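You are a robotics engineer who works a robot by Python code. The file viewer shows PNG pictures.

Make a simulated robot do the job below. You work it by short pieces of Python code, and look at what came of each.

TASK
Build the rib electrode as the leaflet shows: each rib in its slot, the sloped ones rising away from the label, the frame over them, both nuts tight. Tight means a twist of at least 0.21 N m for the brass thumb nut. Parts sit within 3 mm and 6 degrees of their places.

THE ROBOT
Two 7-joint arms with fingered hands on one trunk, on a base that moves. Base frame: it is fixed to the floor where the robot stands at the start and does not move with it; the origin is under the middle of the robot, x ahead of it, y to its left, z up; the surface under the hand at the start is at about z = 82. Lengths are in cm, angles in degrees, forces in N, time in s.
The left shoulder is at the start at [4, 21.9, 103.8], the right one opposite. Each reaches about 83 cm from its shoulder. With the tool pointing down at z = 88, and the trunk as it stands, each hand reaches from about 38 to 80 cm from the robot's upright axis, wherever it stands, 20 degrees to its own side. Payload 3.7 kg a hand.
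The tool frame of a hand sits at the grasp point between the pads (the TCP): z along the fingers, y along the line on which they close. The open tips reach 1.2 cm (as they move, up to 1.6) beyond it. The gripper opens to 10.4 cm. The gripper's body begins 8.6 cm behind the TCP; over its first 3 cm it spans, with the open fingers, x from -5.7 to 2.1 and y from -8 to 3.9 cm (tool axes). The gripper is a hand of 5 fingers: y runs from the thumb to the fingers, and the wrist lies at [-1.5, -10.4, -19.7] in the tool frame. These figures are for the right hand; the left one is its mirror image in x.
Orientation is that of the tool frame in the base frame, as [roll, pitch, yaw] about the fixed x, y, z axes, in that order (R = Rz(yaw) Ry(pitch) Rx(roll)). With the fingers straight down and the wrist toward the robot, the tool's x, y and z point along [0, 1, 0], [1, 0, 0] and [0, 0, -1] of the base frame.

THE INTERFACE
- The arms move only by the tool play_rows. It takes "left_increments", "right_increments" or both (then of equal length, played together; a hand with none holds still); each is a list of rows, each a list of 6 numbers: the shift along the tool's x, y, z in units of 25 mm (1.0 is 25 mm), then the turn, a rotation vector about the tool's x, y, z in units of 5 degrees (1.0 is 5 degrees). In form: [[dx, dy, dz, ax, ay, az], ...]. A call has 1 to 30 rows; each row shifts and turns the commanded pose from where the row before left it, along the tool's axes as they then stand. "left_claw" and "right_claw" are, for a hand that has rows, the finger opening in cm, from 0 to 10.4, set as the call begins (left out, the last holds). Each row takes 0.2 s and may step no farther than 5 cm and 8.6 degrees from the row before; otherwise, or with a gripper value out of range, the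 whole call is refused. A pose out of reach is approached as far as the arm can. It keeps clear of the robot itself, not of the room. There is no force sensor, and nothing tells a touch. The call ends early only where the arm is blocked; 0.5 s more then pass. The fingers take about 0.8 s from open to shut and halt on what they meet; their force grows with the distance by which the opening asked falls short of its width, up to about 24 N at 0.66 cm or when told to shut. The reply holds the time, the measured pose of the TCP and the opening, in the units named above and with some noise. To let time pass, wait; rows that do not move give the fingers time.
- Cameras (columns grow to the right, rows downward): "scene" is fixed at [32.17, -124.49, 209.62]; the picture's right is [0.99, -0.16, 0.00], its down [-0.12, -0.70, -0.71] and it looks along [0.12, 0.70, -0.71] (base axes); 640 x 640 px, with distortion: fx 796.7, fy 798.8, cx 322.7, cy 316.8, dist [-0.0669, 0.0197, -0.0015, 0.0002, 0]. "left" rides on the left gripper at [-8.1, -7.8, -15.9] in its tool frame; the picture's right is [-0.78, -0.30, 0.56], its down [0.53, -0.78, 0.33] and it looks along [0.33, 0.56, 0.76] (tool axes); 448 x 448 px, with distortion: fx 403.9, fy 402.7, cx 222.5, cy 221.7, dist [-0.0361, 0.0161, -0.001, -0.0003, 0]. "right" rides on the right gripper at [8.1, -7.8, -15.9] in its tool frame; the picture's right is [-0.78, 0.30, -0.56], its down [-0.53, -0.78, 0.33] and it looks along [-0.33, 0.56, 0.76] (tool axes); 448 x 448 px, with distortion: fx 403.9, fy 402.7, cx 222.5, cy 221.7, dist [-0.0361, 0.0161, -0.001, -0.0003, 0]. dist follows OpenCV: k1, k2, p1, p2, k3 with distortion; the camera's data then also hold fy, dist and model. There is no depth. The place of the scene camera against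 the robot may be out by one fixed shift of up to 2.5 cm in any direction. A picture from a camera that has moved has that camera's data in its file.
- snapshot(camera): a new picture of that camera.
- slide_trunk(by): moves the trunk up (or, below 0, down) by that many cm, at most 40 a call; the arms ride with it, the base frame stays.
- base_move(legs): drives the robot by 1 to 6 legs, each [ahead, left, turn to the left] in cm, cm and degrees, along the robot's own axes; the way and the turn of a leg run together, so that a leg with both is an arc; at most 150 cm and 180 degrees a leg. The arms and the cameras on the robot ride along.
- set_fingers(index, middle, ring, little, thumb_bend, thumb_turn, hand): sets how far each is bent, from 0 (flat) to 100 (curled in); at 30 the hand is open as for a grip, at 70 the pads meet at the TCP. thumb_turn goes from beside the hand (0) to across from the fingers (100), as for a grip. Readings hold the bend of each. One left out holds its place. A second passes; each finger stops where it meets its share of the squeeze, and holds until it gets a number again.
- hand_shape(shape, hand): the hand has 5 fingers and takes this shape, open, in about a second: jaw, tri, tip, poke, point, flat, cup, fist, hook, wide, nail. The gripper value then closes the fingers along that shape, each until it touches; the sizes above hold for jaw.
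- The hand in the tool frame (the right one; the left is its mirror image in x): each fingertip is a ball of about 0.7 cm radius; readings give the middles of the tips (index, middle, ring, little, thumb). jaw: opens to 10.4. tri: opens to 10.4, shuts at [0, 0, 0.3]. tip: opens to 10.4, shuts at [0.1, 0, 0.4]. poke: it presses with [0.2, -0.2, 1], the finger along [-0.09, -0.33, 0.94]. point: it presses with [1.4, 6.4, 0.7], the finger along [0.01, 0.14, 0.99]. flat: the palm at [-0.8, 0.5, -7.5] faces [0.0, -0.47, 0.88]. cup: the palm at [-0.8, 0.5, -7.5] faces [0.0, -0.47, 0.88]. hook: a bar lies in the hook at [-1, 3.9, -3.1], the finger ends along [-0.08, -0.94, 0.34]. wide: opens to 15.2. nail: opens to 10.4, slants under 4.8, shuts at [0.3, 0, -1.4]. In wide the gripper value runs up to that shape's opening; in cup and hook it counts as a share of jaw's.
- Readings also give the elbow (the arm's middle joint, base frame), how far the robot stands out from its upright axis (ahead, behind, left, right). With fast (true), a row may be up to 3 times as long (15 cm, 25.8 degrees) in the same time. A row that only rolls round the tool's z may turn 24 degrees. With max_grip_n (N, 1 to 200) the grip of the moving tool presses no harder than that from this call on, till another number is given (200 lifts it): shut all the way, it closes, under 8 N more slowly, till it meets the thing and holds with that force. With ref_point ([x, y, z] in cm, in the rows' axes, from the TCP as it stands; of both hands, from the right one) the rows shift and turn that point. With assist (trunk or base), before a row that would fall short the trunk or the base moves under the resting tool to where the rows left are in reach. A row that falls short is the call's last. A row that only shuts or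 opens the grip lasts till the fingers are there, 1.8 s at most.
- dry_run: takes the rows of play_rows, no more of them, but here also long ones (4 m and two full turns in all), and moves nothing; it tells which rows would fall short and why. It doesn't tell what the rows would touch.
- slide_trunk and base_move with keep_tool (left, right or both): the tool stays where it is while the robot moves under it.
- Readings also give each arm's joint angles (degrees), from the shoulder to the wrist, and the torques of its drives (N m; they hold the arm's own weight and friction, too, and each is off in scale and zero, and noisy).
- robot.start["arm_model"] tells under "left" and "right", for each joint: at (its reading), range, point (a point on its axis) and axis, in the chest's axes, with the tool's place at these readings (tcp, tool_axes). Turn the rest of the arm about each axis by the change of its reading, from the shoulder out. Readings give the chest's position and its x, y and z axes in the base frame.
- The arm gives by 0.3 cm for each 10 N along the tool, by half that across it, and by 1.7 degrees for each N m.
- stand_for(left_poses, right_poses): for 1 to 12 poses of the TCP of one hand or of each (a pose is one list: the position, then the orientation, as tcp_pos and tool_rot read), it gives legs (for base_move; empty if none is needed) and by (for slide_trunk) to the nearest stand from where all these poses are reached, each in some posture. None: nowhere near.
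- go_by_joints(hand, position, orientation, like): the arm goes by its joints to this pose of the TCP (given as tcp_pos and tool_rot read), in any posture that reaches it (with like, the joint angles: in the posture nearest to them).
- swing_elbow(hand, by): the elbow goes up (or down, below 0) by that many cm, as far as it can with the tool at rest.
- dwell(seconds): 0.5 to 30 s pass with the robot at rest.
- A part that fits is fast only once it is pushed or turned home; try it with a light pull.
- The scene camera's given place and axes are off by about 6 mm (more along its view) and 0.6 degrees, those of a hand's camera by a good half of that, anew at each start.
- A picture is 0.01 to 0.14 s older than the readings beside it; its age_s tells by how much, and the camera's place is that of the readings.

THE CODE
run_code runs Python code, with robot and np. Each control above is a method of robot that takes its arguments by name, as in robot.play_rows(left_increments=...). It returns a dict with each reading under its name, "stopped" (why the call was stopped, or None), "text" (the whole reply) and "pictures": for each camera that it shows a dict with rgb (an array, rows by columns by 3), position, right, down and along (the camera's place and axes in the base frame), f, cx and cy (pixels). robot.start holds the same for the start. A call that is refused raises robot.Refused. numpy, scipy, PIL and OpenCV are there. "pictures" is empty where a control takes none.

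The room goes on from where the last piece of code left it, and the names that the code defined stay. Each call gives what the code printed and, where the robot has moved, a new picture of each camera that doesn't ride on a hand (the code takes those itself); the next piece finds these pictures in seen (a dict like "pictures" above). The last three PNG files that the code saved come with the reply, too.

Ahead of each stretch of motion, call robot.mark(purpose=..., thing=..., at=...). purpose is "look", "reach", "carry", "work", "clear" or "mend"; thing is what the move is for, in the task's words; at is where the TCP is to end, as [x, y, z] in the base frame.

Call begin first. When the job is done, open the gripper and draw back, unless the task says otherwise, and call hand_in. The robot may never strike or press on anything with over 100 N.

Request:
begin()

```text
The code runs in /workdir/runs/start0.
time: 0.0
left_tcp_pos: [41.01, 11.46, 112.64]
left_tool_rot: [-179.9, 0.0, 90.0]
left_grip_width: 10.34
left_shape: jaw
left_bend: [30.0, 30.0, 30.0, 30.0, 30.0, 97.0]
left_fingertips: [[-0.63, 5.82, 0.31], [1.11, 5.94, 0.41], [2.85, 6.02, -0.01], [4.3, 5.7, -1.88], [0.04, -5.98, 0.26]]
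left_joint angles: [113.9, 32.1, -59.6, 105.9, 85.0, -115.2, 69.8]
left_joint torques: [13.58, -0.54, 3.35, -2.5, -0.62, 0.39, 0.02]
left_elbow: [29.17, 37.3, 115.92]
right_tcp_pos: [45.28, -23.37, 111.4]
right_tool_rot: [-180.0, 0.1, 90.0]
right_grip_width: 10.36
right_shape: jaw
right_bend: [30.0, 30.0, 30.0, 30.0, 30.0, 97.0]
right_fingertips: [[0.57, 5.78, 0.29], [-1.13, 5.9, 0.4], [-2.82, 5.94, 0.03], [-4.36, 5.7, -1.93], [-0.04, -5.95, 0.18]]
right_joint angles: [102.7, 45.5, -49.5, 102.8, -102.8, 115.0, -131.5]
right_joint torques: [13.14, -1.89, 4.25, -0.64, -0.56, -0.5, 0.05]
right_elbow: [26.89, -43.51, 109.93]
trunk travel left (down, up): [-27.5, 19.6]
robot x, y, heading: [-0.2, 0.09, -0.0]
stands out: [52.8, 40.9, 44.6, 51.4]
chest position: [0.15, 0.16, 103.63]
chest axes: [[1.0, 0.0, -0.0015], [0.0, 1.0, 0.0005], [0.0015, -0.0005, 1.0]]
at 0 s; pictures: scene
```

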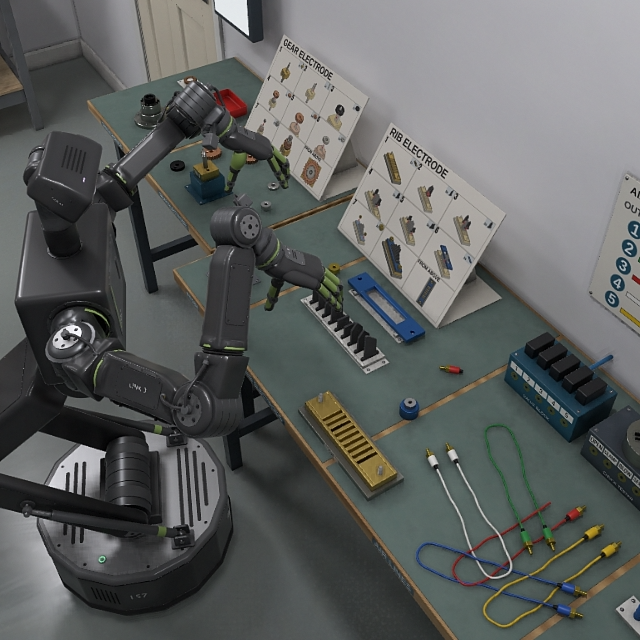

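```python
from PIL import Image
import cv2, json
print(robot.start.keys())
print(robot.start['text'][:300])
print(json.dumps(robot.start['arm_model'],default=lambda x: np.asarray(x).tolist())[:4000])
P={}
for c in ['scene','left','right']:
    r=robot.snapshot(camera=c)
    P[c]=r['pictures'][c]
    print(c,{k:v for k,v in P[c].items() if k!='rgb'})
def save(im,name,box=None,s=1):
    im=Image.fromarray(im) if isinstance(im,np.ndarray) else im
    if box: im=im.crop(box)
    im=im.resize((int(im.width*s),int(im.height*s)),Image.LANCZOS)
    im.save(name)
save(P['scene']['rgb'],'a.png',(330,110,520,340),5)
save(P['left']['rgb'],'l.png',None,2)
save(P['right']['rgb'],'r.png',None,2)
```

```text
dict_keys(['stopped', 'text', 'time', 'left_tcp_pos', 'left_tool_rot', 'left_grip_width', 'left_shape', 'left_bend', 'left_fingertips', 'left_joint angles', 'left_joint torques', 'left_elbow', 'right_tcp_pos', 'right_tool_rot', 'right_grip_width', 'right_shape', 'right_bend', 'right_fingertips', 'right_joint angles', 'right_joint torques', 'right_elbow', 'trunk travel left (down, up)', 'robot x, y, heading', 'stands out', 'chest position', 'chest axes', 'pictures', 'arm_model'])
time: 0.0
left_tcp_pos: [41.01, 11.46, 112.64]
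left_tool_rot: [-179.9, 0.0, 90.0]
left_grip_width: 10.34
left_shape: jaw
left_bend: [30.0, 30.0, 30.0, 30.0, 30.0, 97.0]
left_fingertips: [[-0.63, 5.82, 0.31], [1.11, 5.94, 0.41], [2.85, 6.02, -0.01], [4.3, 5.7, -1.88], [0.04, -5.98, 0.26]]
left_joint 
{"left": {"at": [113.86, 32.08, -59.64, 105.92, 84.99, -115.21, 69.75], "range": [[-66.0, 170.0], [-23.0, 147.0], [-147.0, 147.0], [2.0, 144.0], [-164.0, 164.0], [-115.0, 115.0], [-172.0, 172.0]], "point": [[3.85, 15.11, 0.06], [3.85, 21.97, 0.05], [11.21, 27.02, 3.32], [28.84, 37.36, 12.25], [30.38, 30.03, 18.23], [30.24, 13.13, 28.76], [33.56, 13.13, 24.38]], "axis": [[0.0, -1.0, 0.0005], [-0.4059, 0.0005, 0.9139], [-0.7744, -0.5312, -0.3437], [0.5956, -0.4287, -0.6794], [0.007, 0.8485, -0.5292], [-0.7481, -0.3467, -0.5657], [-0.6033, 0.0004, 0.7975]], "slides": [false, false, false, false, false, false, false], "tcp": [40.72, 11.62, 9.06], "tool_axes": [[-0.0003, 1.0, -0.0007], [1.0, 0.0003, 0.0018], [0.0018, -0.0007, -1.0]]}, "right": {"at": [102.7, 45.46, -49.53, 102.81, -102.77, 115.03, -131.54], "range": [[-66.0, 170.0], [-23.0, 147.0], [-147.0, 147.0], [2.0, 144.0], [-164.0, 164.0], [-115.0, 115.0], [-172.0, 172.0]], "point": [[3.85, -15.01, 0.07], [3.85, -21.86, 0.08], [10.36, -28.64, 1.56], [26.31, -43.4, 6.52], [29.92, -38.19, 13.71], [34.37, -24.68, 27.63], [37.69, -24.68, 23.25]], "axis": [[0.0, -1.0, 0.0005], [0.2213, -0.0005, -0.9752], [0.6841, -0.7126, 0.1556], [-0.6195, -0.455, 0.6397], [0.2238, 0.6787, 0.6995], [-0.5969, 0.6628, -0.4521], [0.6034, -0.0005, -0.7974]], "slides": [false, false, false, false, false, false, false], "tcp": [44.86, -23.19, 7.93], "tool_axes": [[0.0, 1.0, -0.0006], [1.0, 0.0, 0.002], [0.002, -0.0006, -1.0]]}}
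scene {'position': array([  32.17, -124.49,  209.62]), 'right': array([ 0.9864, -0.1645,  0.    ]), 'down': array([-0.1163, -0.6977, -0.7069]), 'along': array([ 0.1163,  0.6973, -0.7073]), 'f': 796.7, 'cx': 322.7, 'cy': 316.8, 'fy': 798.8, 'dist': array([-0.0669,  0.0197, -0.0015,  0.0002,  0.    ]), 'model': 'radial', 'age_s': 0.062}
left {'position': array([ 33.31,   3.36, 128.56]), 'right': array([-0.2946, -0.7766, -0.5569]), 'down': array([-0.7774,  0.5336, -0.3329]), 'along': array([ 0.5557,  0.3348, -0.761 ]), 'f': 403.9, 'cx': 222.5, 'cy': 221.7, 'fy': 402.7, 'dist': array([-0.0361,  0.0161, -0.001 , -0.0003,  0.    ]), 'model': 'radial', 'age_s': 0.021}
right {'position': array([ 37.61, -15.26, 127.42]), 'right': array([ 0.2943, -0.7767,  0.5569]), 'down': array([-0.7768, -0.5338, -0.334 ]), 'along': array([ 0.5567, -0.3343, -0.7605]), 'f': 403.9, 'cx': 222.5, 'cy': 221.7, 'fy': 402.7, 'dist': array([-0.0361,  0.0161, -0.001 , -0.0003,  0.    ]), 'model': 'radial', 'age_s': 0.024}
at 0 s; pictures: a.png, l.png, r.png
```

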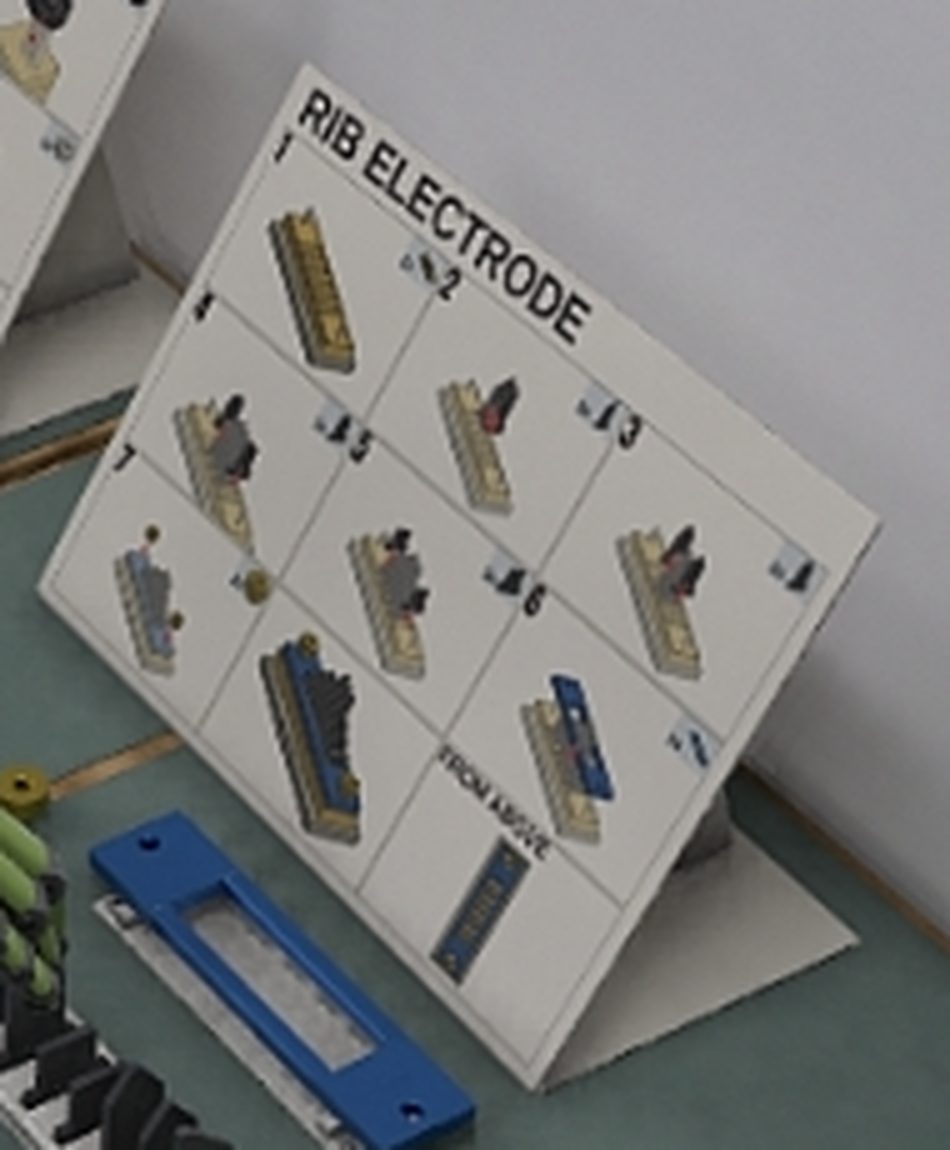

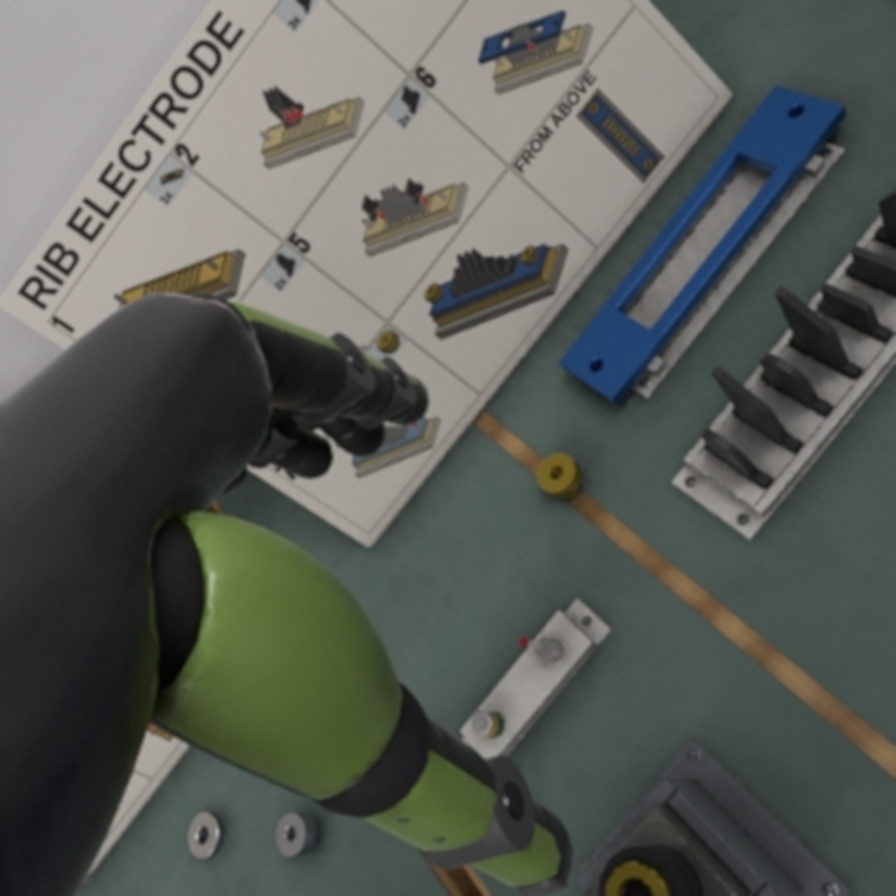

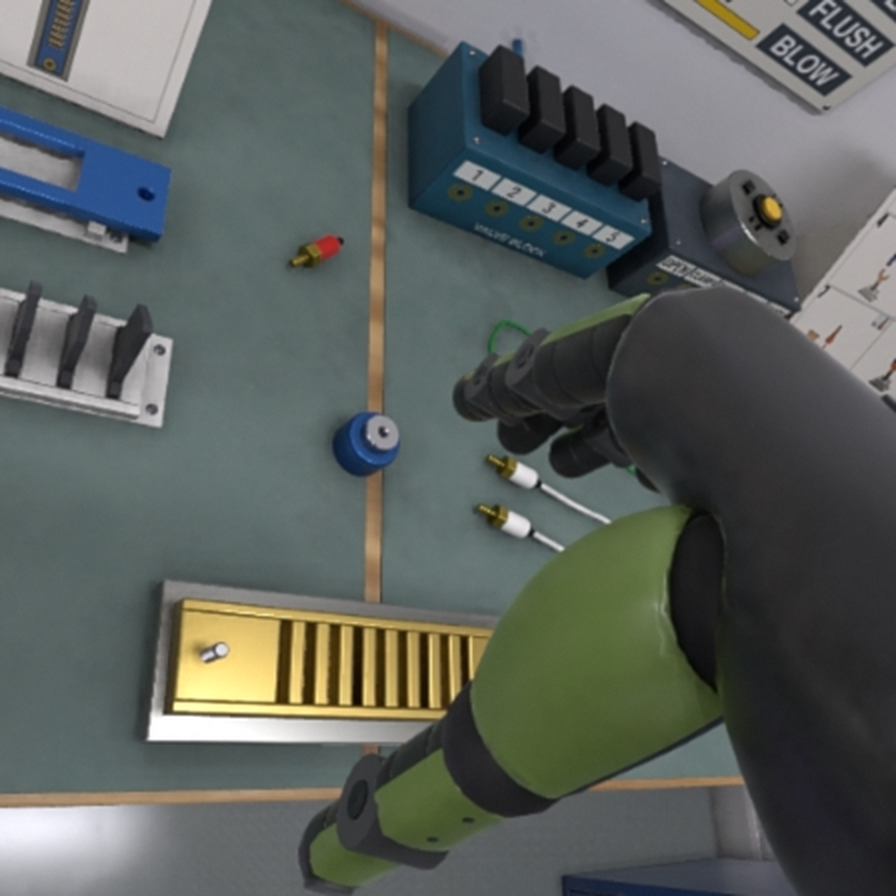

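```python
from scipy.spatial.transform import Rotation as Rot
def snap(c,n=1):
    acc=None;ps=[]
    for i in range(n):
        r=robot.snapshot(camera=c); p=r['pictures'][c]; ps.append(p)
    p=dict(ps[-1]); p['rgb']=np.mean([q['rgb'].astype(float) for q in ps],0).round().astype(np.uint8)
    for k in ['position','right','down','along']:
        p[k]=np.mean([q[k] for q in ps],0)
    p['read']=r
    return p
def K(p): return np.array([[p['f'],0,p['cx']],[0,p['fy'],p['cy']],[0,0,1.]])
def RC(p): return np.array([p['right'],p['down'],p['along']],float)
def proj(p,X):
    X=np.asarray(X,float); sh=X.shape[:-1]
    c=(X.reshape(-1,3)-p['position'])@RC(p).T
    x=c[:,0]/c[:,2];y=c[:,1]/c[:,2];k1,k2,p1,p2,k3=p['dist'];r2=x*x+y*y
    rad=1+k1*r2+k2*r2*r2+k3*r2**3
    xd=x*rad+2*p1*x*y+p2*(r2+2*x*x);yd=y*rad+p1*(r2+2*y*y)+2*p2*x*y
    uv=np.stack([p['f']*xd+p['cx'],p['fy']*yd+p['cy']],-1)
    uv[(c[:,2]<=0)|(r2>3)]=-1e4
    return uv.reshape(sh+(2,))
def ray(p,uv):
    n=cv2.undistortPoints(np.array(uv,float).reshape(-1,1,2),K(p),np.array(p['dist'],float)).reshape(-1,2)
    d=np.c_[n,np.ones(len(n))]@RC(p); d/=np.linalg.norm(d,axis=1)[:,None]
    return d[0] if np.ndim(uv)==1 else d
def onz(p,uv,z):
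    d=ray(p,uv); t=(z-p['position'][2])/d[...,2]
    return p['position']+d*np.asarray(t)[...,None]
def tri(obs):
    A=np.zeros((3,3));b=np.zeros(3)
    for p,uv in obs:
        d=ray(p,uv);M=np.eye(3)-np.outer(d,d);A+=M;b+=M@p['position']
    X=np.linalg.solve(A,b)
    return X,[np.round(proj(p,X)-np.array(uv),1) for p,uv in obs]
def rect(p,o,u,v,w,h,s):
    # o origin (top-left), u,v unit axes, w,h in cm, s px/cm
    U,V=np.meshgrid((np.arange(int(w*s))+.5)/s,(np.arange(int(h*s))+.5)/s)
    X=np.array(o)+U[...,None]*np.array(u)+V[...,None]*np.array(v)
    uv=proj(p,X).astype(np.float32)
    return cv2.remap(p['rgb'],uv[...,0],uv[...,1],cv2.INTER_CUBIC)
def top(p,x0,x1,y0,y1,z,s=20,grid=5):
    im=rect(p,[x1,y1,z],[0,-1,0],[-1,0,0],y1-y0,x1-x0,s).copy()
    if grid:
      for x in np.arange(np.ceil(x0/grid)*grid,x1,grid):
        r=int((x1-x)*s); cv2.line(im,(0,r),(12,r),(255,255,0),1); cv2.putText(im,'%g'%x,(14,r+4),0,.4,(255,255,0),1)
        for y in np.arange(np.ceil(y0/grid)*grid,y1,grid):
            cv2.circle(im,(int((y1-y)*s),r),1,(255,0,255),-1)
      for y in np.arange(np.ceil(y0/grid)*grid,y1,grid):
        c=int((y1-y)*s); cv2.line(im,(c,0),(c,12),(255,255,0),1); cv2.putText(im,'%g'%y,(c-10,24),0,.4,(255,255,0),1)
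    return im
def zoom(p,box,s,name=None,step=10,gamma=1.0,pts=None):
    rgb=p['rgb'] if isinstance(p,dict) else p
    if gamma!=1: rgb=(255*(rgb/255.)**gamma).astype(np.uint8)
    im=np.array(Image.fromarray(rgb).crop(box).resize((int((box[2]-box[0])*s),int((box[3]-box[1])*s)),Image.BICUBIC))
    if step:
      for x in range(-(-box[0]//step)*step,box[2],step):
        c=int((x-box[0]+.5)*s); cv2.line(im,(c,0),(c,8),(255,255,0),1); cv2.putText(im,str(x),(c-12,20),0,.35,(255,255,0),1)
      for y in range(-(-box[1]//step)*step,box[3],step):
        c=int((y-box[1]+.5)*s); cv2.line(im,(0,c),(8,c),(255,255,0),1); cv2.putText(im,str(y),(10,c+4),0,.35,(255,255,0),1)
    if pts is not None:
        for q in np.reshape(pts,(-1,2)):
            cv2.circle(im,(int((q[0]-box[0]+.5)*s),int((q[1]-box[1]+.5)*s)),2,(255,0,0),-1)
    if name: Image.fromarray(im).save(name)
    return im
S0=snap('scene',12);L0=snap('left',8);R0=snap('right',8)
save(top(S0,25,90,-60,25,82,13),'a.png')
save(top(L0,25,90,-60,25,82,13),'l.png')
save(top(R0,25,90,-60,25,82,13),'r.png')
print(R0['read']['time'])
```

```text
Traceback (most recent call last):
  File "code2", line 70, in <module>
    print(R0['read']['time'])
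          ~~~~~~~~~~^^^^^^^^
KeyError: 'time'
at 0 s; pictures: a.png, l.png, r.png
```

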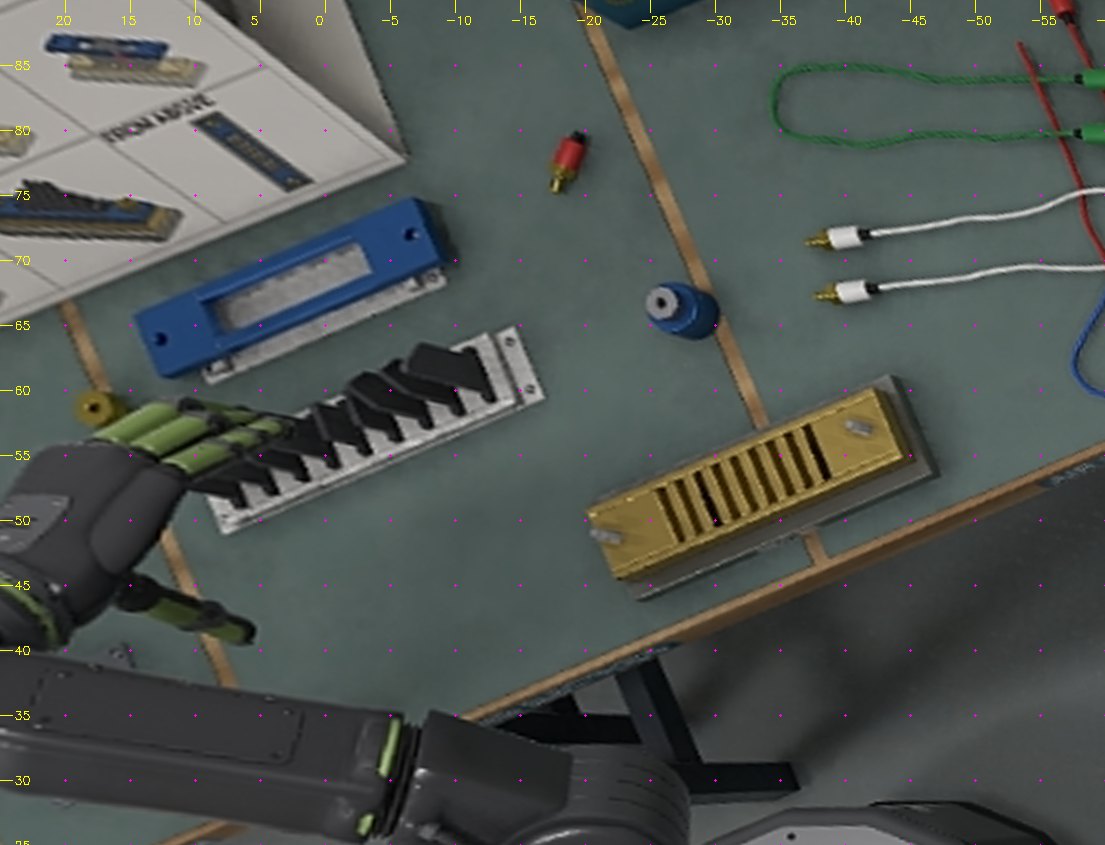

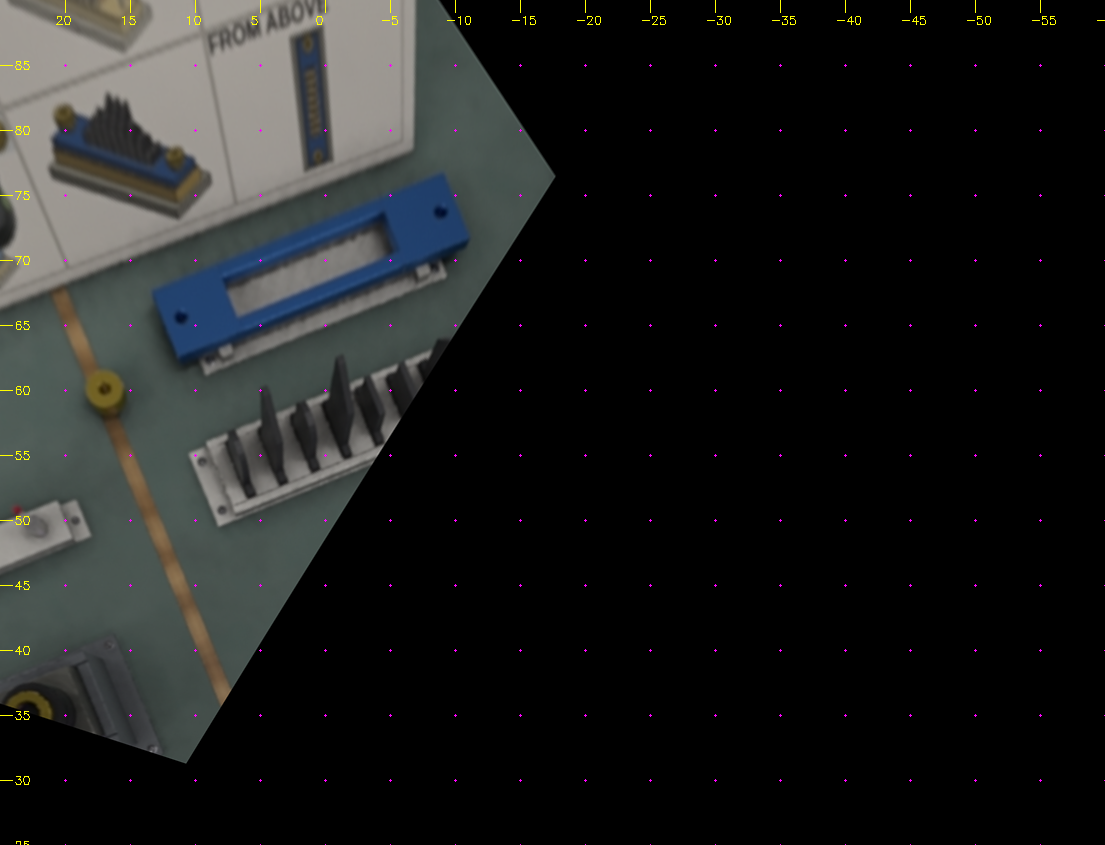

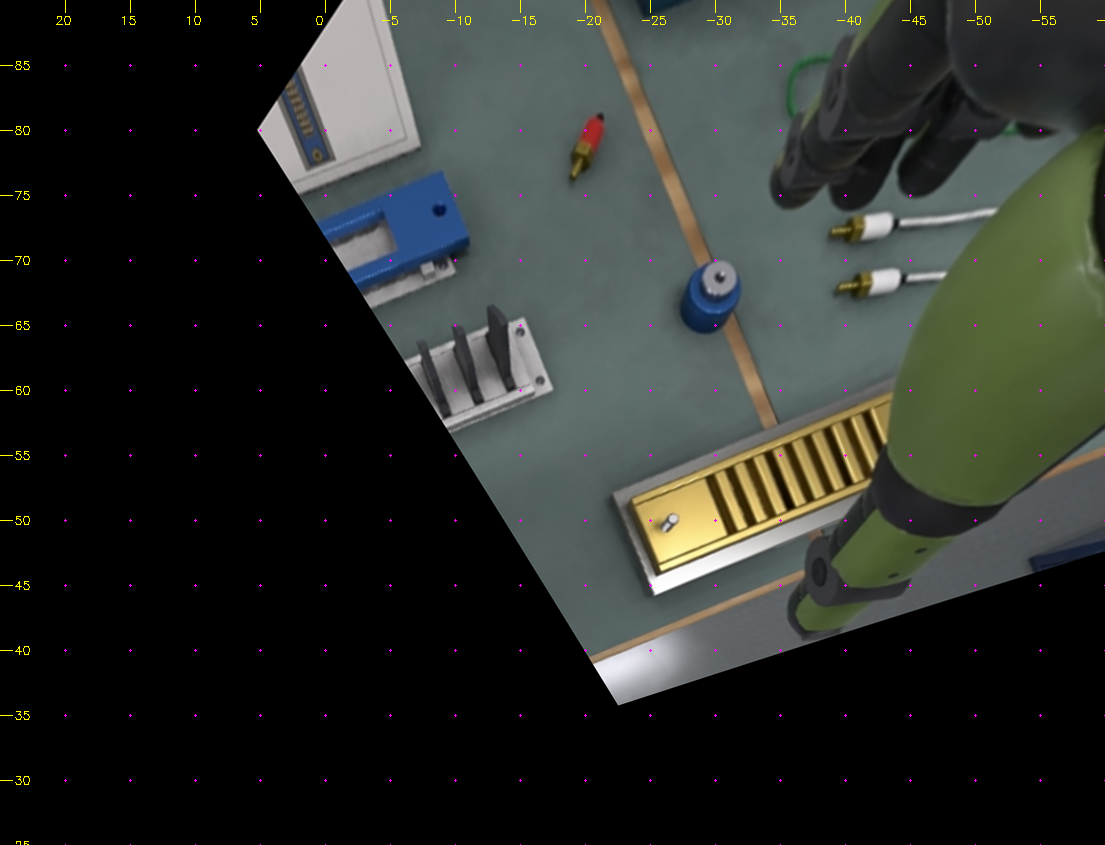

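```python
print(R0['read'].keys())
# leaflet plane from corners
zoom(L0,(0,0,380,280),3.4,'a.png',step=20)
zoom(S0,(240,230,480,510),4.4,'b.png',step=20)
zoom(S0,(80,30,380,260),4,'c.png',step=20)
```

```text
dict_keys(['stopped', 'text', 'taken', 'pictures'])
at 0 s; pictures: a.png, b.png, c.png
```

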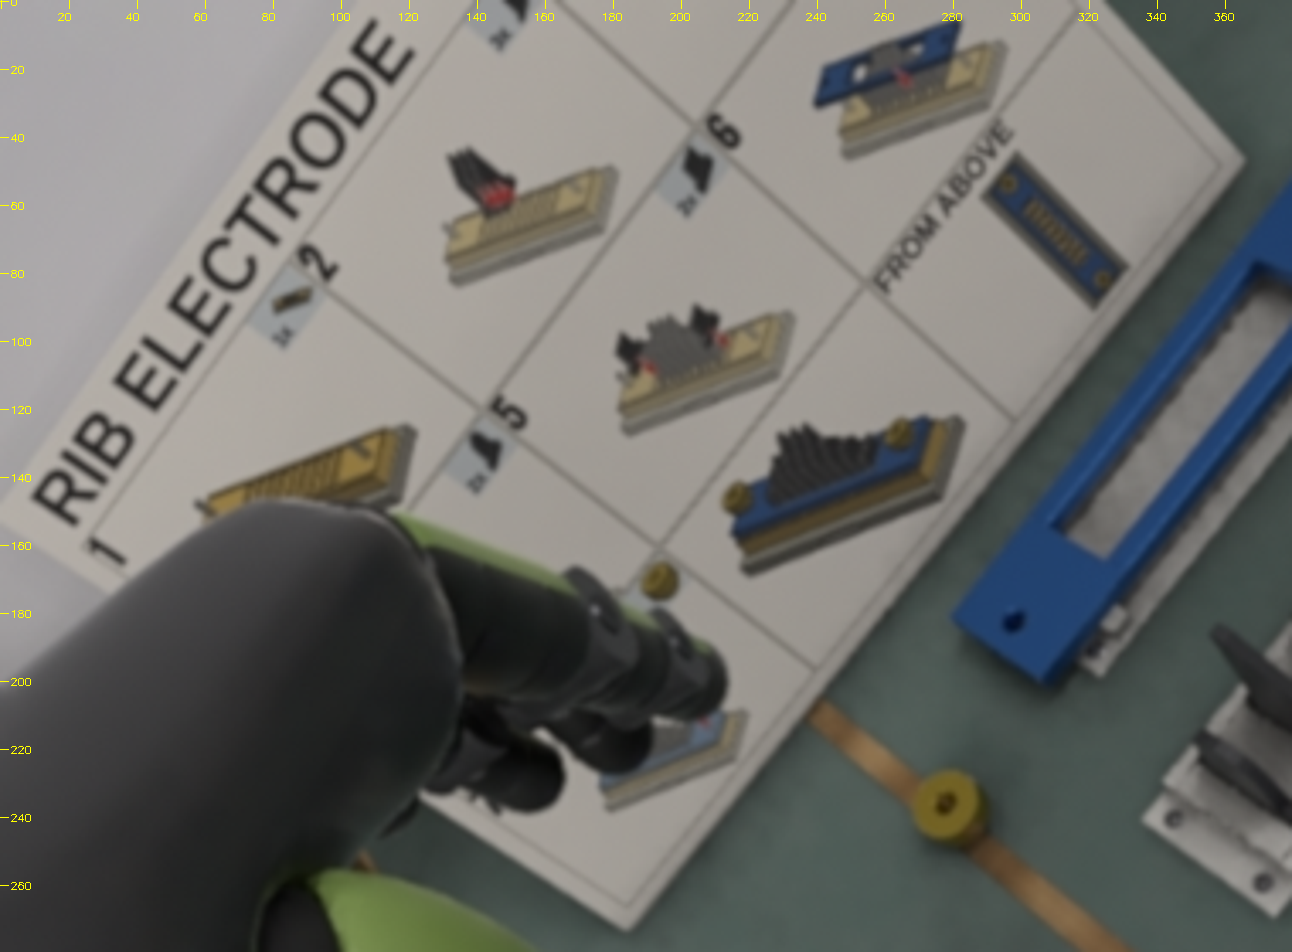

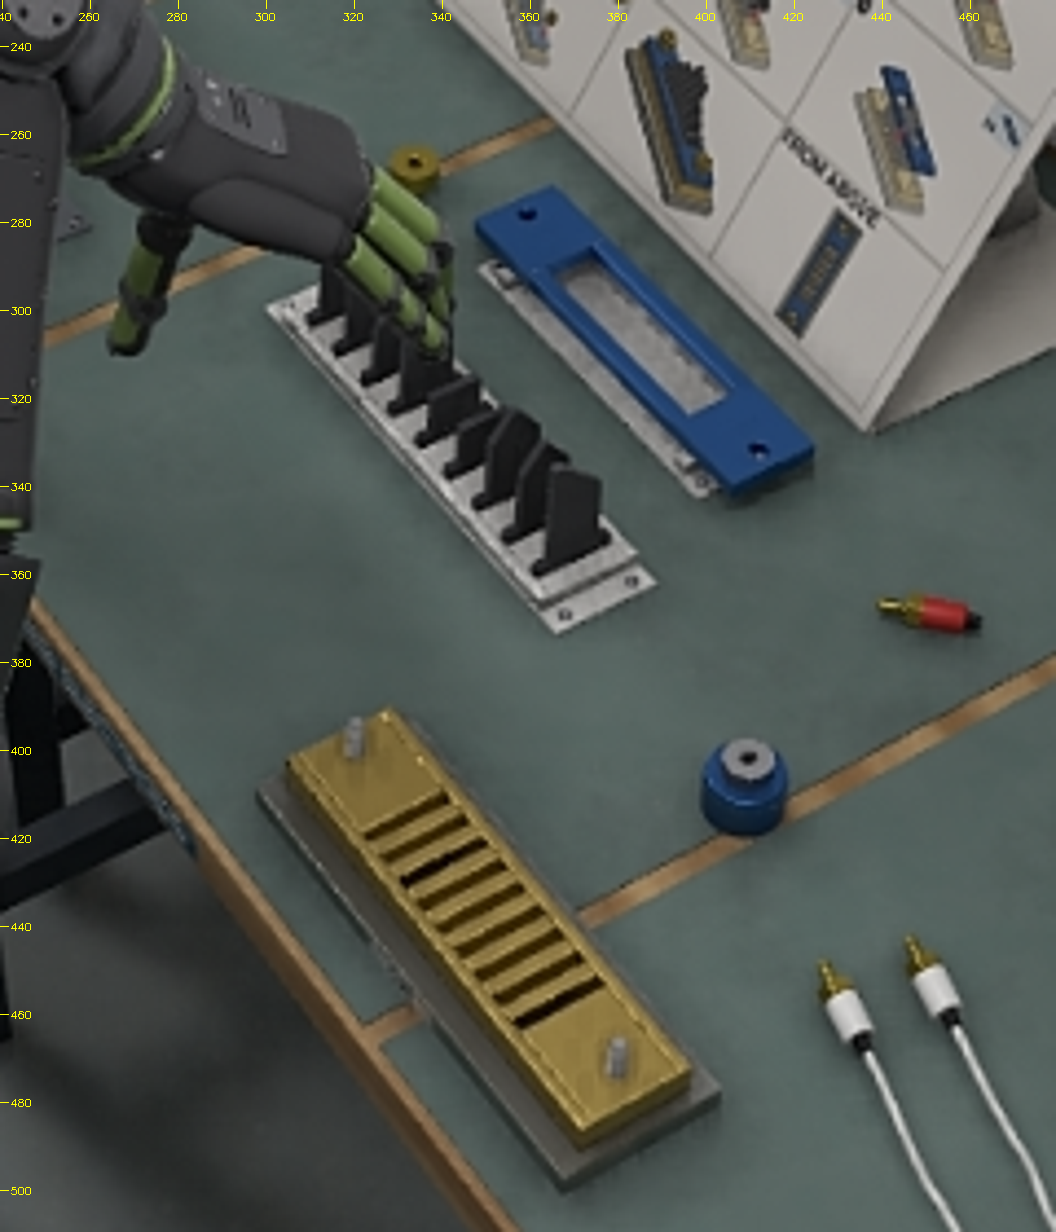

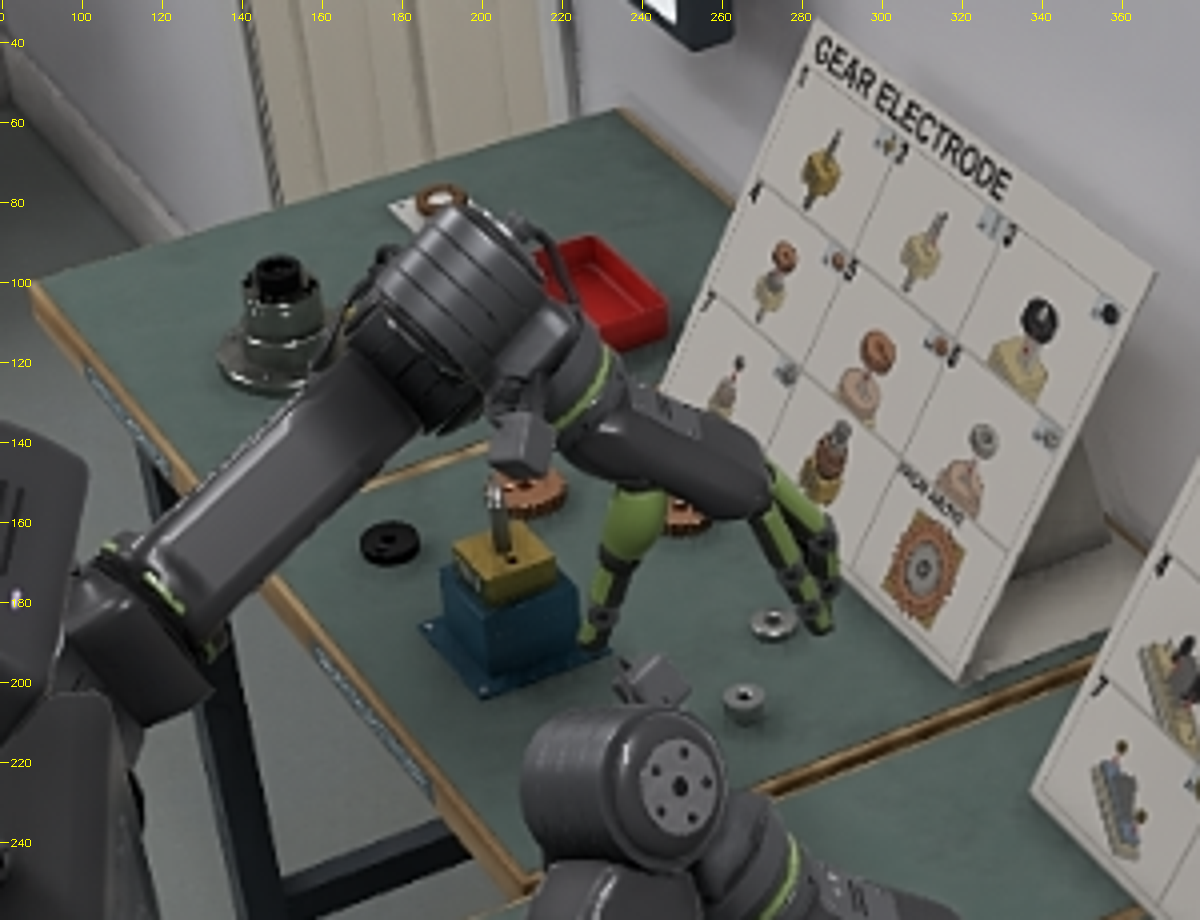

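```python
zoom(L0,(0,200,448,448),2.8,'a.png',step=20,gamma=0.7)
zoom(S0,(150,180,360,400),5,'b.png',step=20,gamma=0.7)
# rectify leaflet in the scene picture
src=np.float32([[391.2,122.5],[506,214],[438,328],[337.5,228]])
def rq(p,src,W,H):
    und=cv2.undistortPoints(np.array(src,float).reshape(-1,1,2),K(p),np.array(p['dist'],float)).reshape(-1,2).astype(np.float32)
    Hm=cv2.getPerspectiveTransform(np.float32([[0,0],[W,0],[W,H],[0,H]]),und)
    U,V=np.meshgrid(np.arange(W),np.arange(H)); q=np.stack([U,V,np.ones_like(U)],-1)@Hm.T
    q=q/q[...,2:]; X=p['position']+q@RC(p)
    uv=proj(p,X).astype(np.float32)
    return cv2.remap(p['rgb'],uv[...,0],uv[...,1],cv2.INTER_LANCZOS4)
save(rq(S0,src,1300,1000),'c.png')
```

```text
at 0 s; pictures: a.png, b.png, c.png
```

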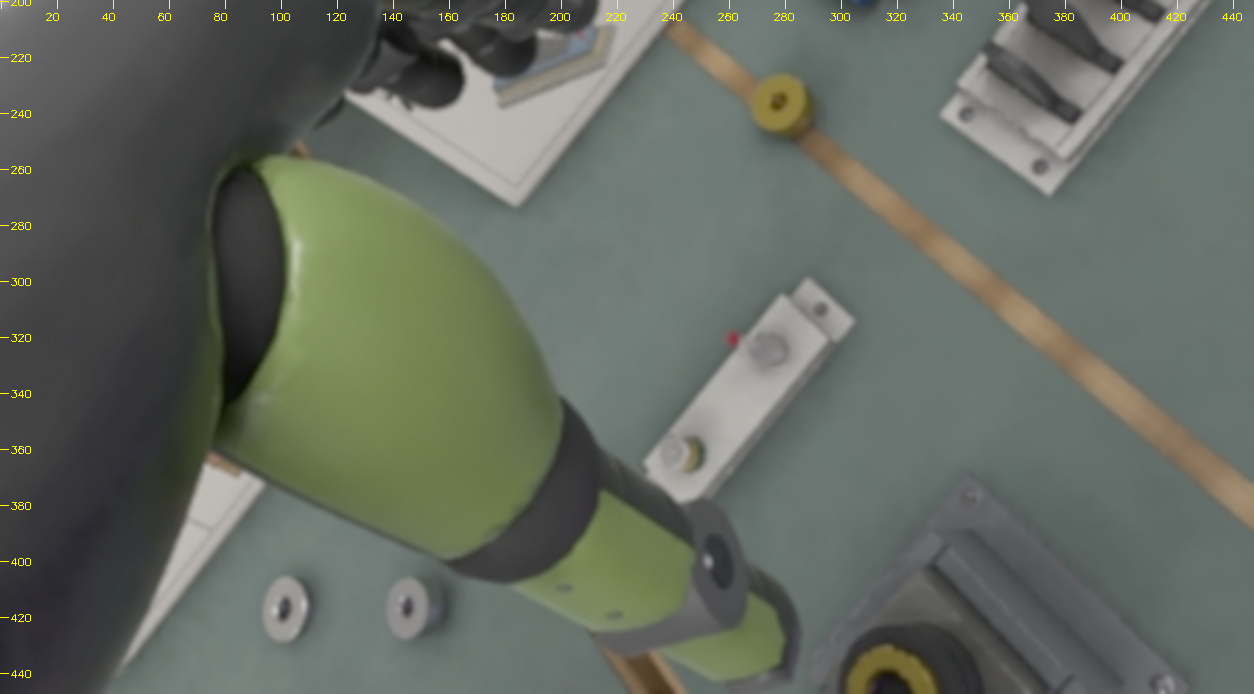

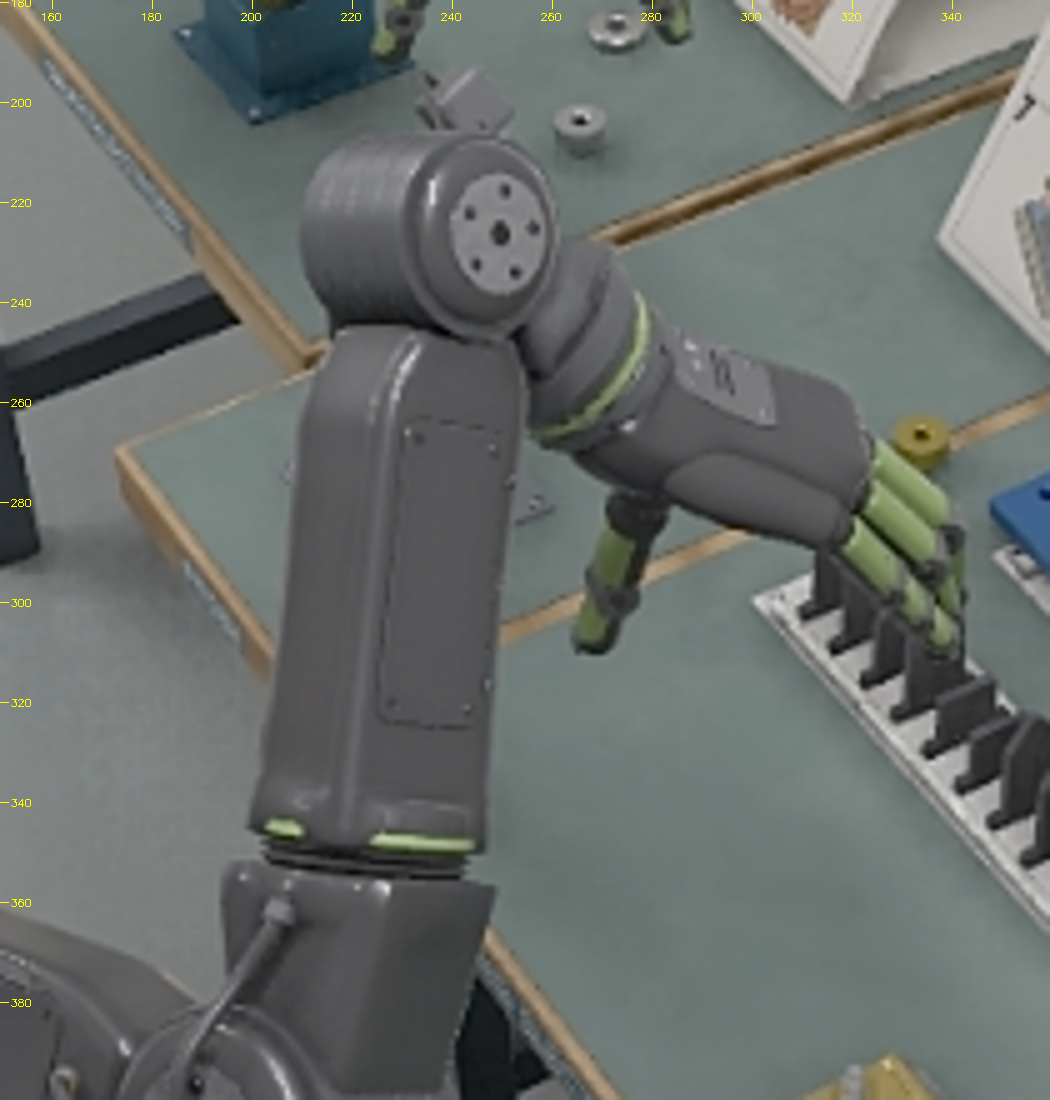

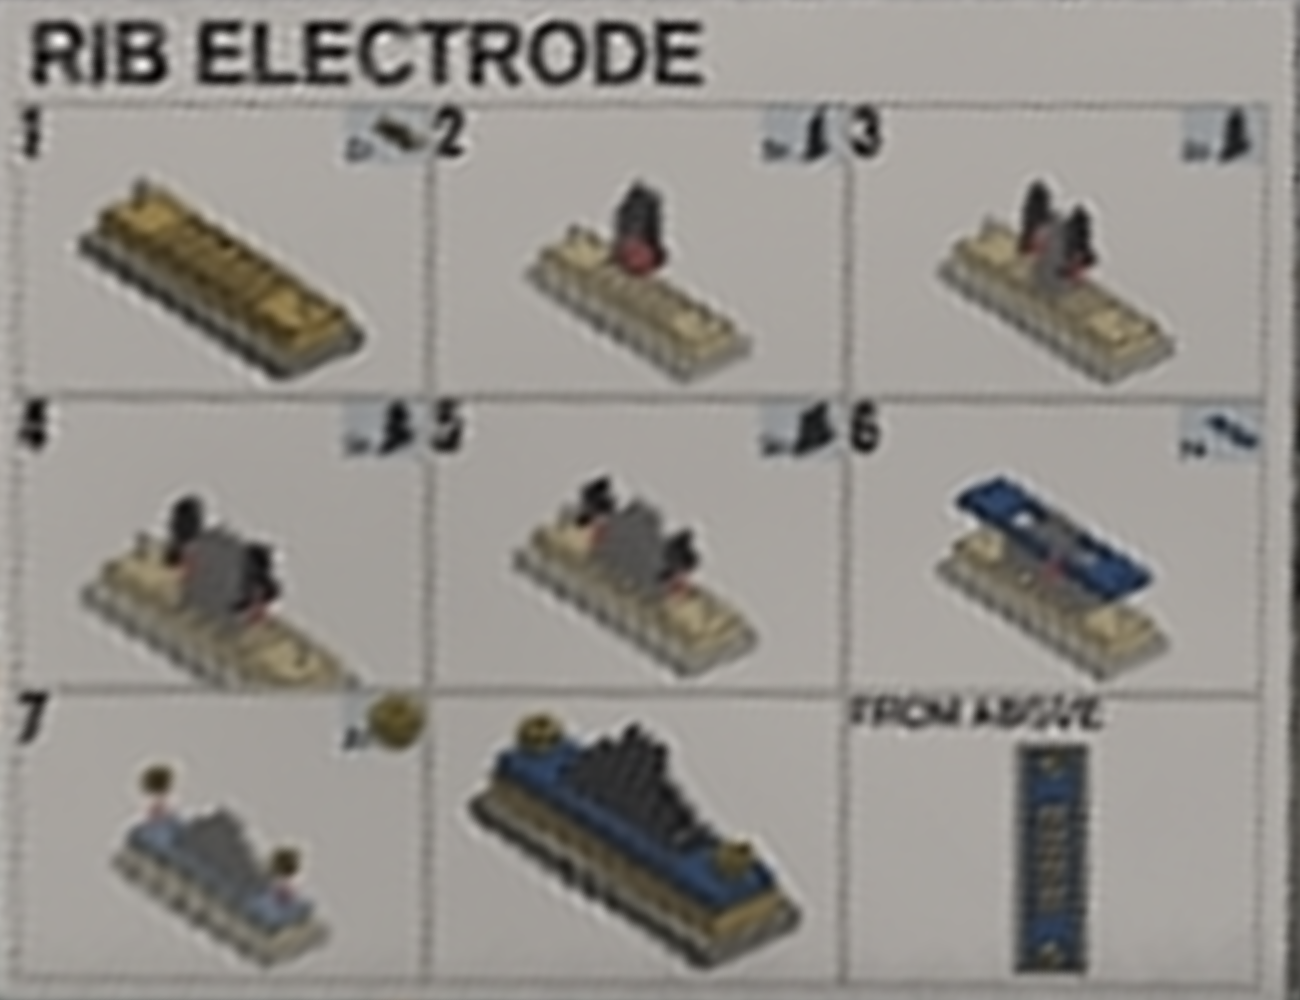

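```python
from scipy.optimize import least_squares
AM=robot.start['arm_model']
def fk(hand,q,full=False):
    m=AM[hand]; R=np.eye(3); t=np.zeros(3); pts=[];axs=[]
    for i in range(7):
        ax=np.array(m['axis'][i],float); ax/=np.linalg.norm(ax); pt=np.array(m['point'][i],float)
        pts.append(R@pt+t);axs.append(R@ax)
        Ri=Rot.from_rotvec(ax*np.radians(q[i]-m['at'][i])).as_matrix()
        t=R@(pt-Ri@pt)+t; R=R@Ri
    p=R@np.array(m['tcp'])+t; Rt=R@np.array(m['tool_axes']).T
    return (p,Rt,np.array(pts),np.array(axs)) if full else (p,Rt)
def Rz(a): return Rot.from_euler('z',a,degrees=True).as_matrix()
RD=np.array([[0,1,0],[1,0,0],[0,0,-1.]]).T
def ik(hand,p,R,q0,w=0.002,qref=None):
    rg=np.array(AM[hand]['range']); q0=np.clip(q0,rg[:,0]+.1,rg[:,1]-.1)
    qref=q0 if qref is None else qref
    def f(q):
        pp,RR=fk(hand,q)
        return np.r_[pp-p,Rot.from_matrix(RR@R.T).as_rotvec()*20,w*(q-qref)]
    s=least_squares(f,q0,bounds=(rg[:,0],rg[:,1]),xtol=1e-5,ftol=1e-5)
    return s.x,np.linalg.norm(s.fun[:6])
print(fk('right',AM['right']['at'],True))
import time
t=time.time()
for dz in [0,10,18]:
  for (a,b) in [(50,0),(55,-10),(38,-30),(45,-25)]:
    out=[]
    for sgn in [1,-1]:
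        q=np.array(AM['right']['at']); last=None
        for yaw in np.arange(0,200,15)*sgn:
            q,e=ik('right',np.array([a,b,88-103.6-dz]),Rz(yaw)@RD,q)
            if yaw==0 and sgn==1: q00=q.round()
            if e>0.2: break
            last=(yaw,q.round())
        out.append(last)
    print(dz,a,b,q00,out)
print(time.time()-t)
```

```text
(array([ 44.86, -23.19,   7.93]), array([[ 0.e+00,  1.e+00,  2.e-03],
       [ 1.e+00,  0.e+00, -6.e-04],
       [-6.e-04,  2.e-03, -1.e+00]]), array([[  3.85, -15.01,   0.07],
       [  3.85, -21.86,   0.08],
       [ 10.36, -28.64,   1.56],
       [ 26.31, -43.4 ,   6.52],
       [ 29.92, -38.19,  13.71],
       [ 34.37, -24.68,  27.63],
       [ 37.69, -24.68,  23.25]]), array([[ 0.00000000e+00, -9.99999875e-01,  4.99999938e-04],
       [ 2.21301219e-01, -5.00002755e-04, -9.75205373e-01],
       [ 6.84098998e-01, -7.12598956e-01,  1.55599772e-01],
       [-6.19493390e-01, -4.54995145e-01,  6.39693175e-01],
       [ 2.23797720e-01,  6.78693084e-01,  6.99492872e-01],
       [-5.96903623e-01,  6.62804023e-01, -4.52102744e-01],
       [ 6.03418534e-01, -5.00015358e-04, -7.97424493e-01]]))
0 50 0 [  81.   17.  -72.  103. -133.  100. -105.] [(np.int64(60), array([  94.,   29.,  -89.,   96.,  -91.,   56., -172.])), (np.int64(-120), array([ 108.,  -21., -133.,   35.,  -49.,  115.,  -18.]))]
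0 55 -10 [  79.   31.  -68.  100. -130.   91. -119.] [(np.int64(45), array([  81.,   38.,  -70.,   92., -101.,   68., -172.])), (np.int64(-120), array([ 105.,   -8., -128.,   36.,  -65.,  115.,  -27.]))]
0 38 -30 [  78.   85.  -68.  138. -112.   75. -126.] [(np.int64(30), array([  78.,   89.,  -69.,  129.,  -91.,   61., -169.])), (np.int64(-195), array([ 116.,   52., -120.,   91.,  -46.,  105.,   50.]))]
0 45 -25 [  72.   65.  -61.  126. -120.   85. -123.] [(np.int64(30), array([  70.,   70.,  -58.,  119., -101.,   69., -162.])), (np.int64(-195), array([ 109.,   36., -118.,   71.,  -43.,  107.,   47.]))]
10 50 0 [  70.   18.  -78.  102. -144.   92. -103.] [(np.int64(60), array([  84.,   29.,  -93.,   95., -100.,   48., -172.])), (np.int64(-135), array([  90.,  -23., -129.,   19.,  -57.,  115.,   -8.]))]
10 55 -10 [  68.   31.  -72.  100. -140.   82. -116.] [(np.int64(45), array([  74.,   39.,  -78.,   92., -107.,   56., -172.])), (np.int64(-135), array([  88.,  -16., -133.,   10.,  -62.,  115.,  -24.]))]
10 38 -30 [  66.   85.  -80.  137. -134.   62. -117.] [(np.int64(30), array([  66.,   89.,  -79.,  128., -107.,   44., -166.])), (np.int64(-195), array([ 88.,  54., -98.,  90., -62., 104.,  52.]))]
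10 45 -25 [  61.   66.  -69.  125. -135.   73. -118.] [(np.int64(30), array([  62.,   71.,  -69.,  118., -113.,   54., -160.])), (np.int64(-195), array([ 87.,  38., -96.,  70., -62., 107.,  49.]))]
18 50 0 [  62.   18.  -82.   97. -153.   84. -102.] [(np.int64(60), array([  79.,   27., -101.,   90., -105.,   38., -172.])), (np.int64(-120), array([  74.,  -23.,  -86.,   18., -116.,  114.,  -20.]))]
18 55 -10 [  60.   30.  -76.   95. -148.   74. -114.] [(np.int64(45), array([  71.,   37.,  -87.,   87., -110.,   44., -172.])), (np.int64(-120), array([  73.,  -12.,  -74.,   19., -132.,  113.,  -31.]))]
18 38 -30 [  53.   80.  -83.  131. -151.   54. -109.] [(np.int64(30), array([  57.,   84.,  -85.,  123., -122.,   33., -159.])), (np.int64(-195), array([ 66.,  52., -80.,  85., -76., 105.,  50.]))]
18 45 -25 [  52.   63.  -73.  120. -147.   64. -114.] [(np.int64(30), array([  56.,   68.,  -77.,  113., -123.,   43., -157.])), (np.int64(-195), array([ 69.,  35., -80.,  65., -78., 108.,  46.]))]
32.71366214752197
at 0 s; pictures: none, as the robot has not moved
```

```python
def rod(ax,a):
    Kk=np.array([[0,-ax[2],ax[1]],[ax[2],0,-ax[0]],[-ax[1],ax[0],0]])
    return np.eye(3)+np.sin(a)*Kk+(1-np.cos(a))*Kk@Kk
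AMn={h:dict(ax=np.array(AM[h]['axis'])/np.linalg.norm(AM[h]['axis'],axis=1)[:,None],pt=np.array(AM[h]['point']),at=np.array(AM[h]['at']),rg=np.array(AM[h]['range']),tcp=np.array(AM[h]['tcp']),R=np.array(AM[h]['tool_axes']).T) for h in AM}
def fk(hand,q,full=False):
    m=AMn[hand]; R=np.eye(3); t=np.zeros(3); pts=[];axs=[]
    for i in range(7):
        ax=m['ax'][i];pt=m['pt'][i]
        pts.append(R@pt+t);axs.append(R@ax)
        Ri=rod(ax,np.radians(q[i]-m['at'][i])); t=R@(pt-Ri@pt)+t; R=R@Ri
    p=R@m['tcp']+t; Rt=R@m['R']
    return (p,Rt,np.array(pts),np.array(axs)) if full else (p,Rt)
def ik(hand,p,R,q0,it=30):
    rg=AMn[hand]['rg']; q=np.array(q0,float)
    for k in range(it):
        pp,RR,pts,axs=fk(hand,q,True)
        e=np.r_[p-pp,Rot.from_matrix(R@RR.T).as_rotvec()*20]
        if np.linalg.norm(e)<0.02: break
        J=np.r_[np.cross(axs,pp-pts).T,axs.T*20]
        m=np.minimum(q-rg[:,0],rg[:,1]-q); W=np.clip(m/25,0.02,1)
        dq=W*(J.T@np.linalg.solve((J*W)@J.T+0.5*np.eye(6),e)); dq=np.degrees(dq)
        dq*=min(1,15/np.abs(dq).max()); q=np.clip(q+dq,rg[:,0],rg[:,1])
    return q,np.linalg.norm(e)
for dz in [0,10]:
  for (a,b) in [(53.5,-9),(53.5,-30),(37.6,-38),(37.6,-48),(37.6,-58),(43,-45),(66,-20),(62,0)]:
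    out=[]
    for sgn in [1,-1]:
        q=np.array(AM['right']['at']); last=None
        for yaw in np.arange(0,215,15)*sgn:
            q,e=ik('right',np.array([a,b,88-103.6-dz]),Rz(yaw)@RD,q)
            if yaw==0 and sgn==1: q00=q.round()
            if e>0.2: break
            last=(int(yaw),q.round().astype(int).tolist())
        out.append(last)
    print(dz,a,b,q00,out)
```

```text
0 53.5 -9 [  61.   19.  -43.  103. -149.  107. -133.] [(45, [69, 33, -52, 96, -112, 80, -172]), (-120, [106, -6, -124, 42, -65, 115, -22])]
0 53.5 -30 [  47.   38.  -16.  104. -140.  101. -158.] [(15, [48, 42, -16, 101, -128, 95, -172]), (-150, [108, 17, -133, 44, -60, 115, -15])]
0 37.6 -38 [   9.   56.   23.  130. -119.  102. -158.] [(15, [3, 61, 27, 125, -106, 93, -172]), (-210, [110, 63, -111, 84, -52, 112, 54])]
0 37.6 -48 [ -17.   67.   44.  115. -107.   85. -172.] [(0, [-17, 67, 44, 115, -107, 85, -172]), (-210, [123, 61, -136, 67, -52, 114, 31])]
0 37.6 -58 [ -65.   77.   79.   95.  -91.   67. -172.] [None, None]
0 43 -45 [  16.   59.   18.  111. -119.   95. -171.] [(0, [16, 59, 18, 111, -119, 95, -171]), (-210, [114, 50, -132, 54, -47, 114, 29])]
0 66 -20 [  65.   17.  -28.   71. -153.   90. -161.] [(15, [68, 23, -36, 69, -136, 83, -172]), (-75, [83, 2, -52, 36, -164, 109, -90])]
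0 62 0 [  69.    0.  -45.   71. -158.   95. -138.] [(30, [67, 3, -37, 70, -144, 87, -171]), (-60, [85, -19, -55, 30, -163, 108, -88])]
10 53.5 -9 [  47.   19.  -44.  103. -159.   96. -134.] [(45, [63, 36, -63, 96, -115, 65, -172]), (-135, [90, -9, -115, 28, -75, 115, -12])]
10 53.5 -30 [  32.   37.  -15.  104. -146.   88. -160.] [(15, [35, 44, -20, 100, -131, 80, -172]), (-210, [90, 16, -141, 16, -25, 112, 25])]
10 37.6 -38 [  -8.   47.   23.  129. -131.   87. -165.] [(15, [-25, 67, 27, 124, -112, 65, -172]), (-210, [74, 64, -78, 83, -68, 110, 53])]
10 37.6 -48 [ -35.   66.   40.  114. -112.   64. -172.] [(0, [-35, 66, 40, 114, -112, 64, -172]), (-210, [83, 66, -91, 66, -70, 114, 33])]
10 37.6 -58 [ -66.   76.   62.   95.  -93.   49. -172.] [None, None]
10 43 -45 [  -1.   57.   17.  110. -123.   77. -172.] [(0, [-1, 57, 17, 110, -123, 77, -172]), (-210, [85, 54, -93, 54, -69, 114, 32])]
10 66 -20 [  54.   17.  -29.   71. -156.   79. -160.] [(15, [58, 24, -38, 68, -138, 72, -172]), (-75, [74, 2, -55, 35, -164, 100, -85])]
10 62 0 [  60.    2.  -50.   70. -161.   84. -135.] [(30, [57, 4, -40, 69, -147, 76, -172]), (-60, [75, -18, -60, 29, -164, 100, -82])]
at 0 s; pictures: none, as the robot has not moved
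```

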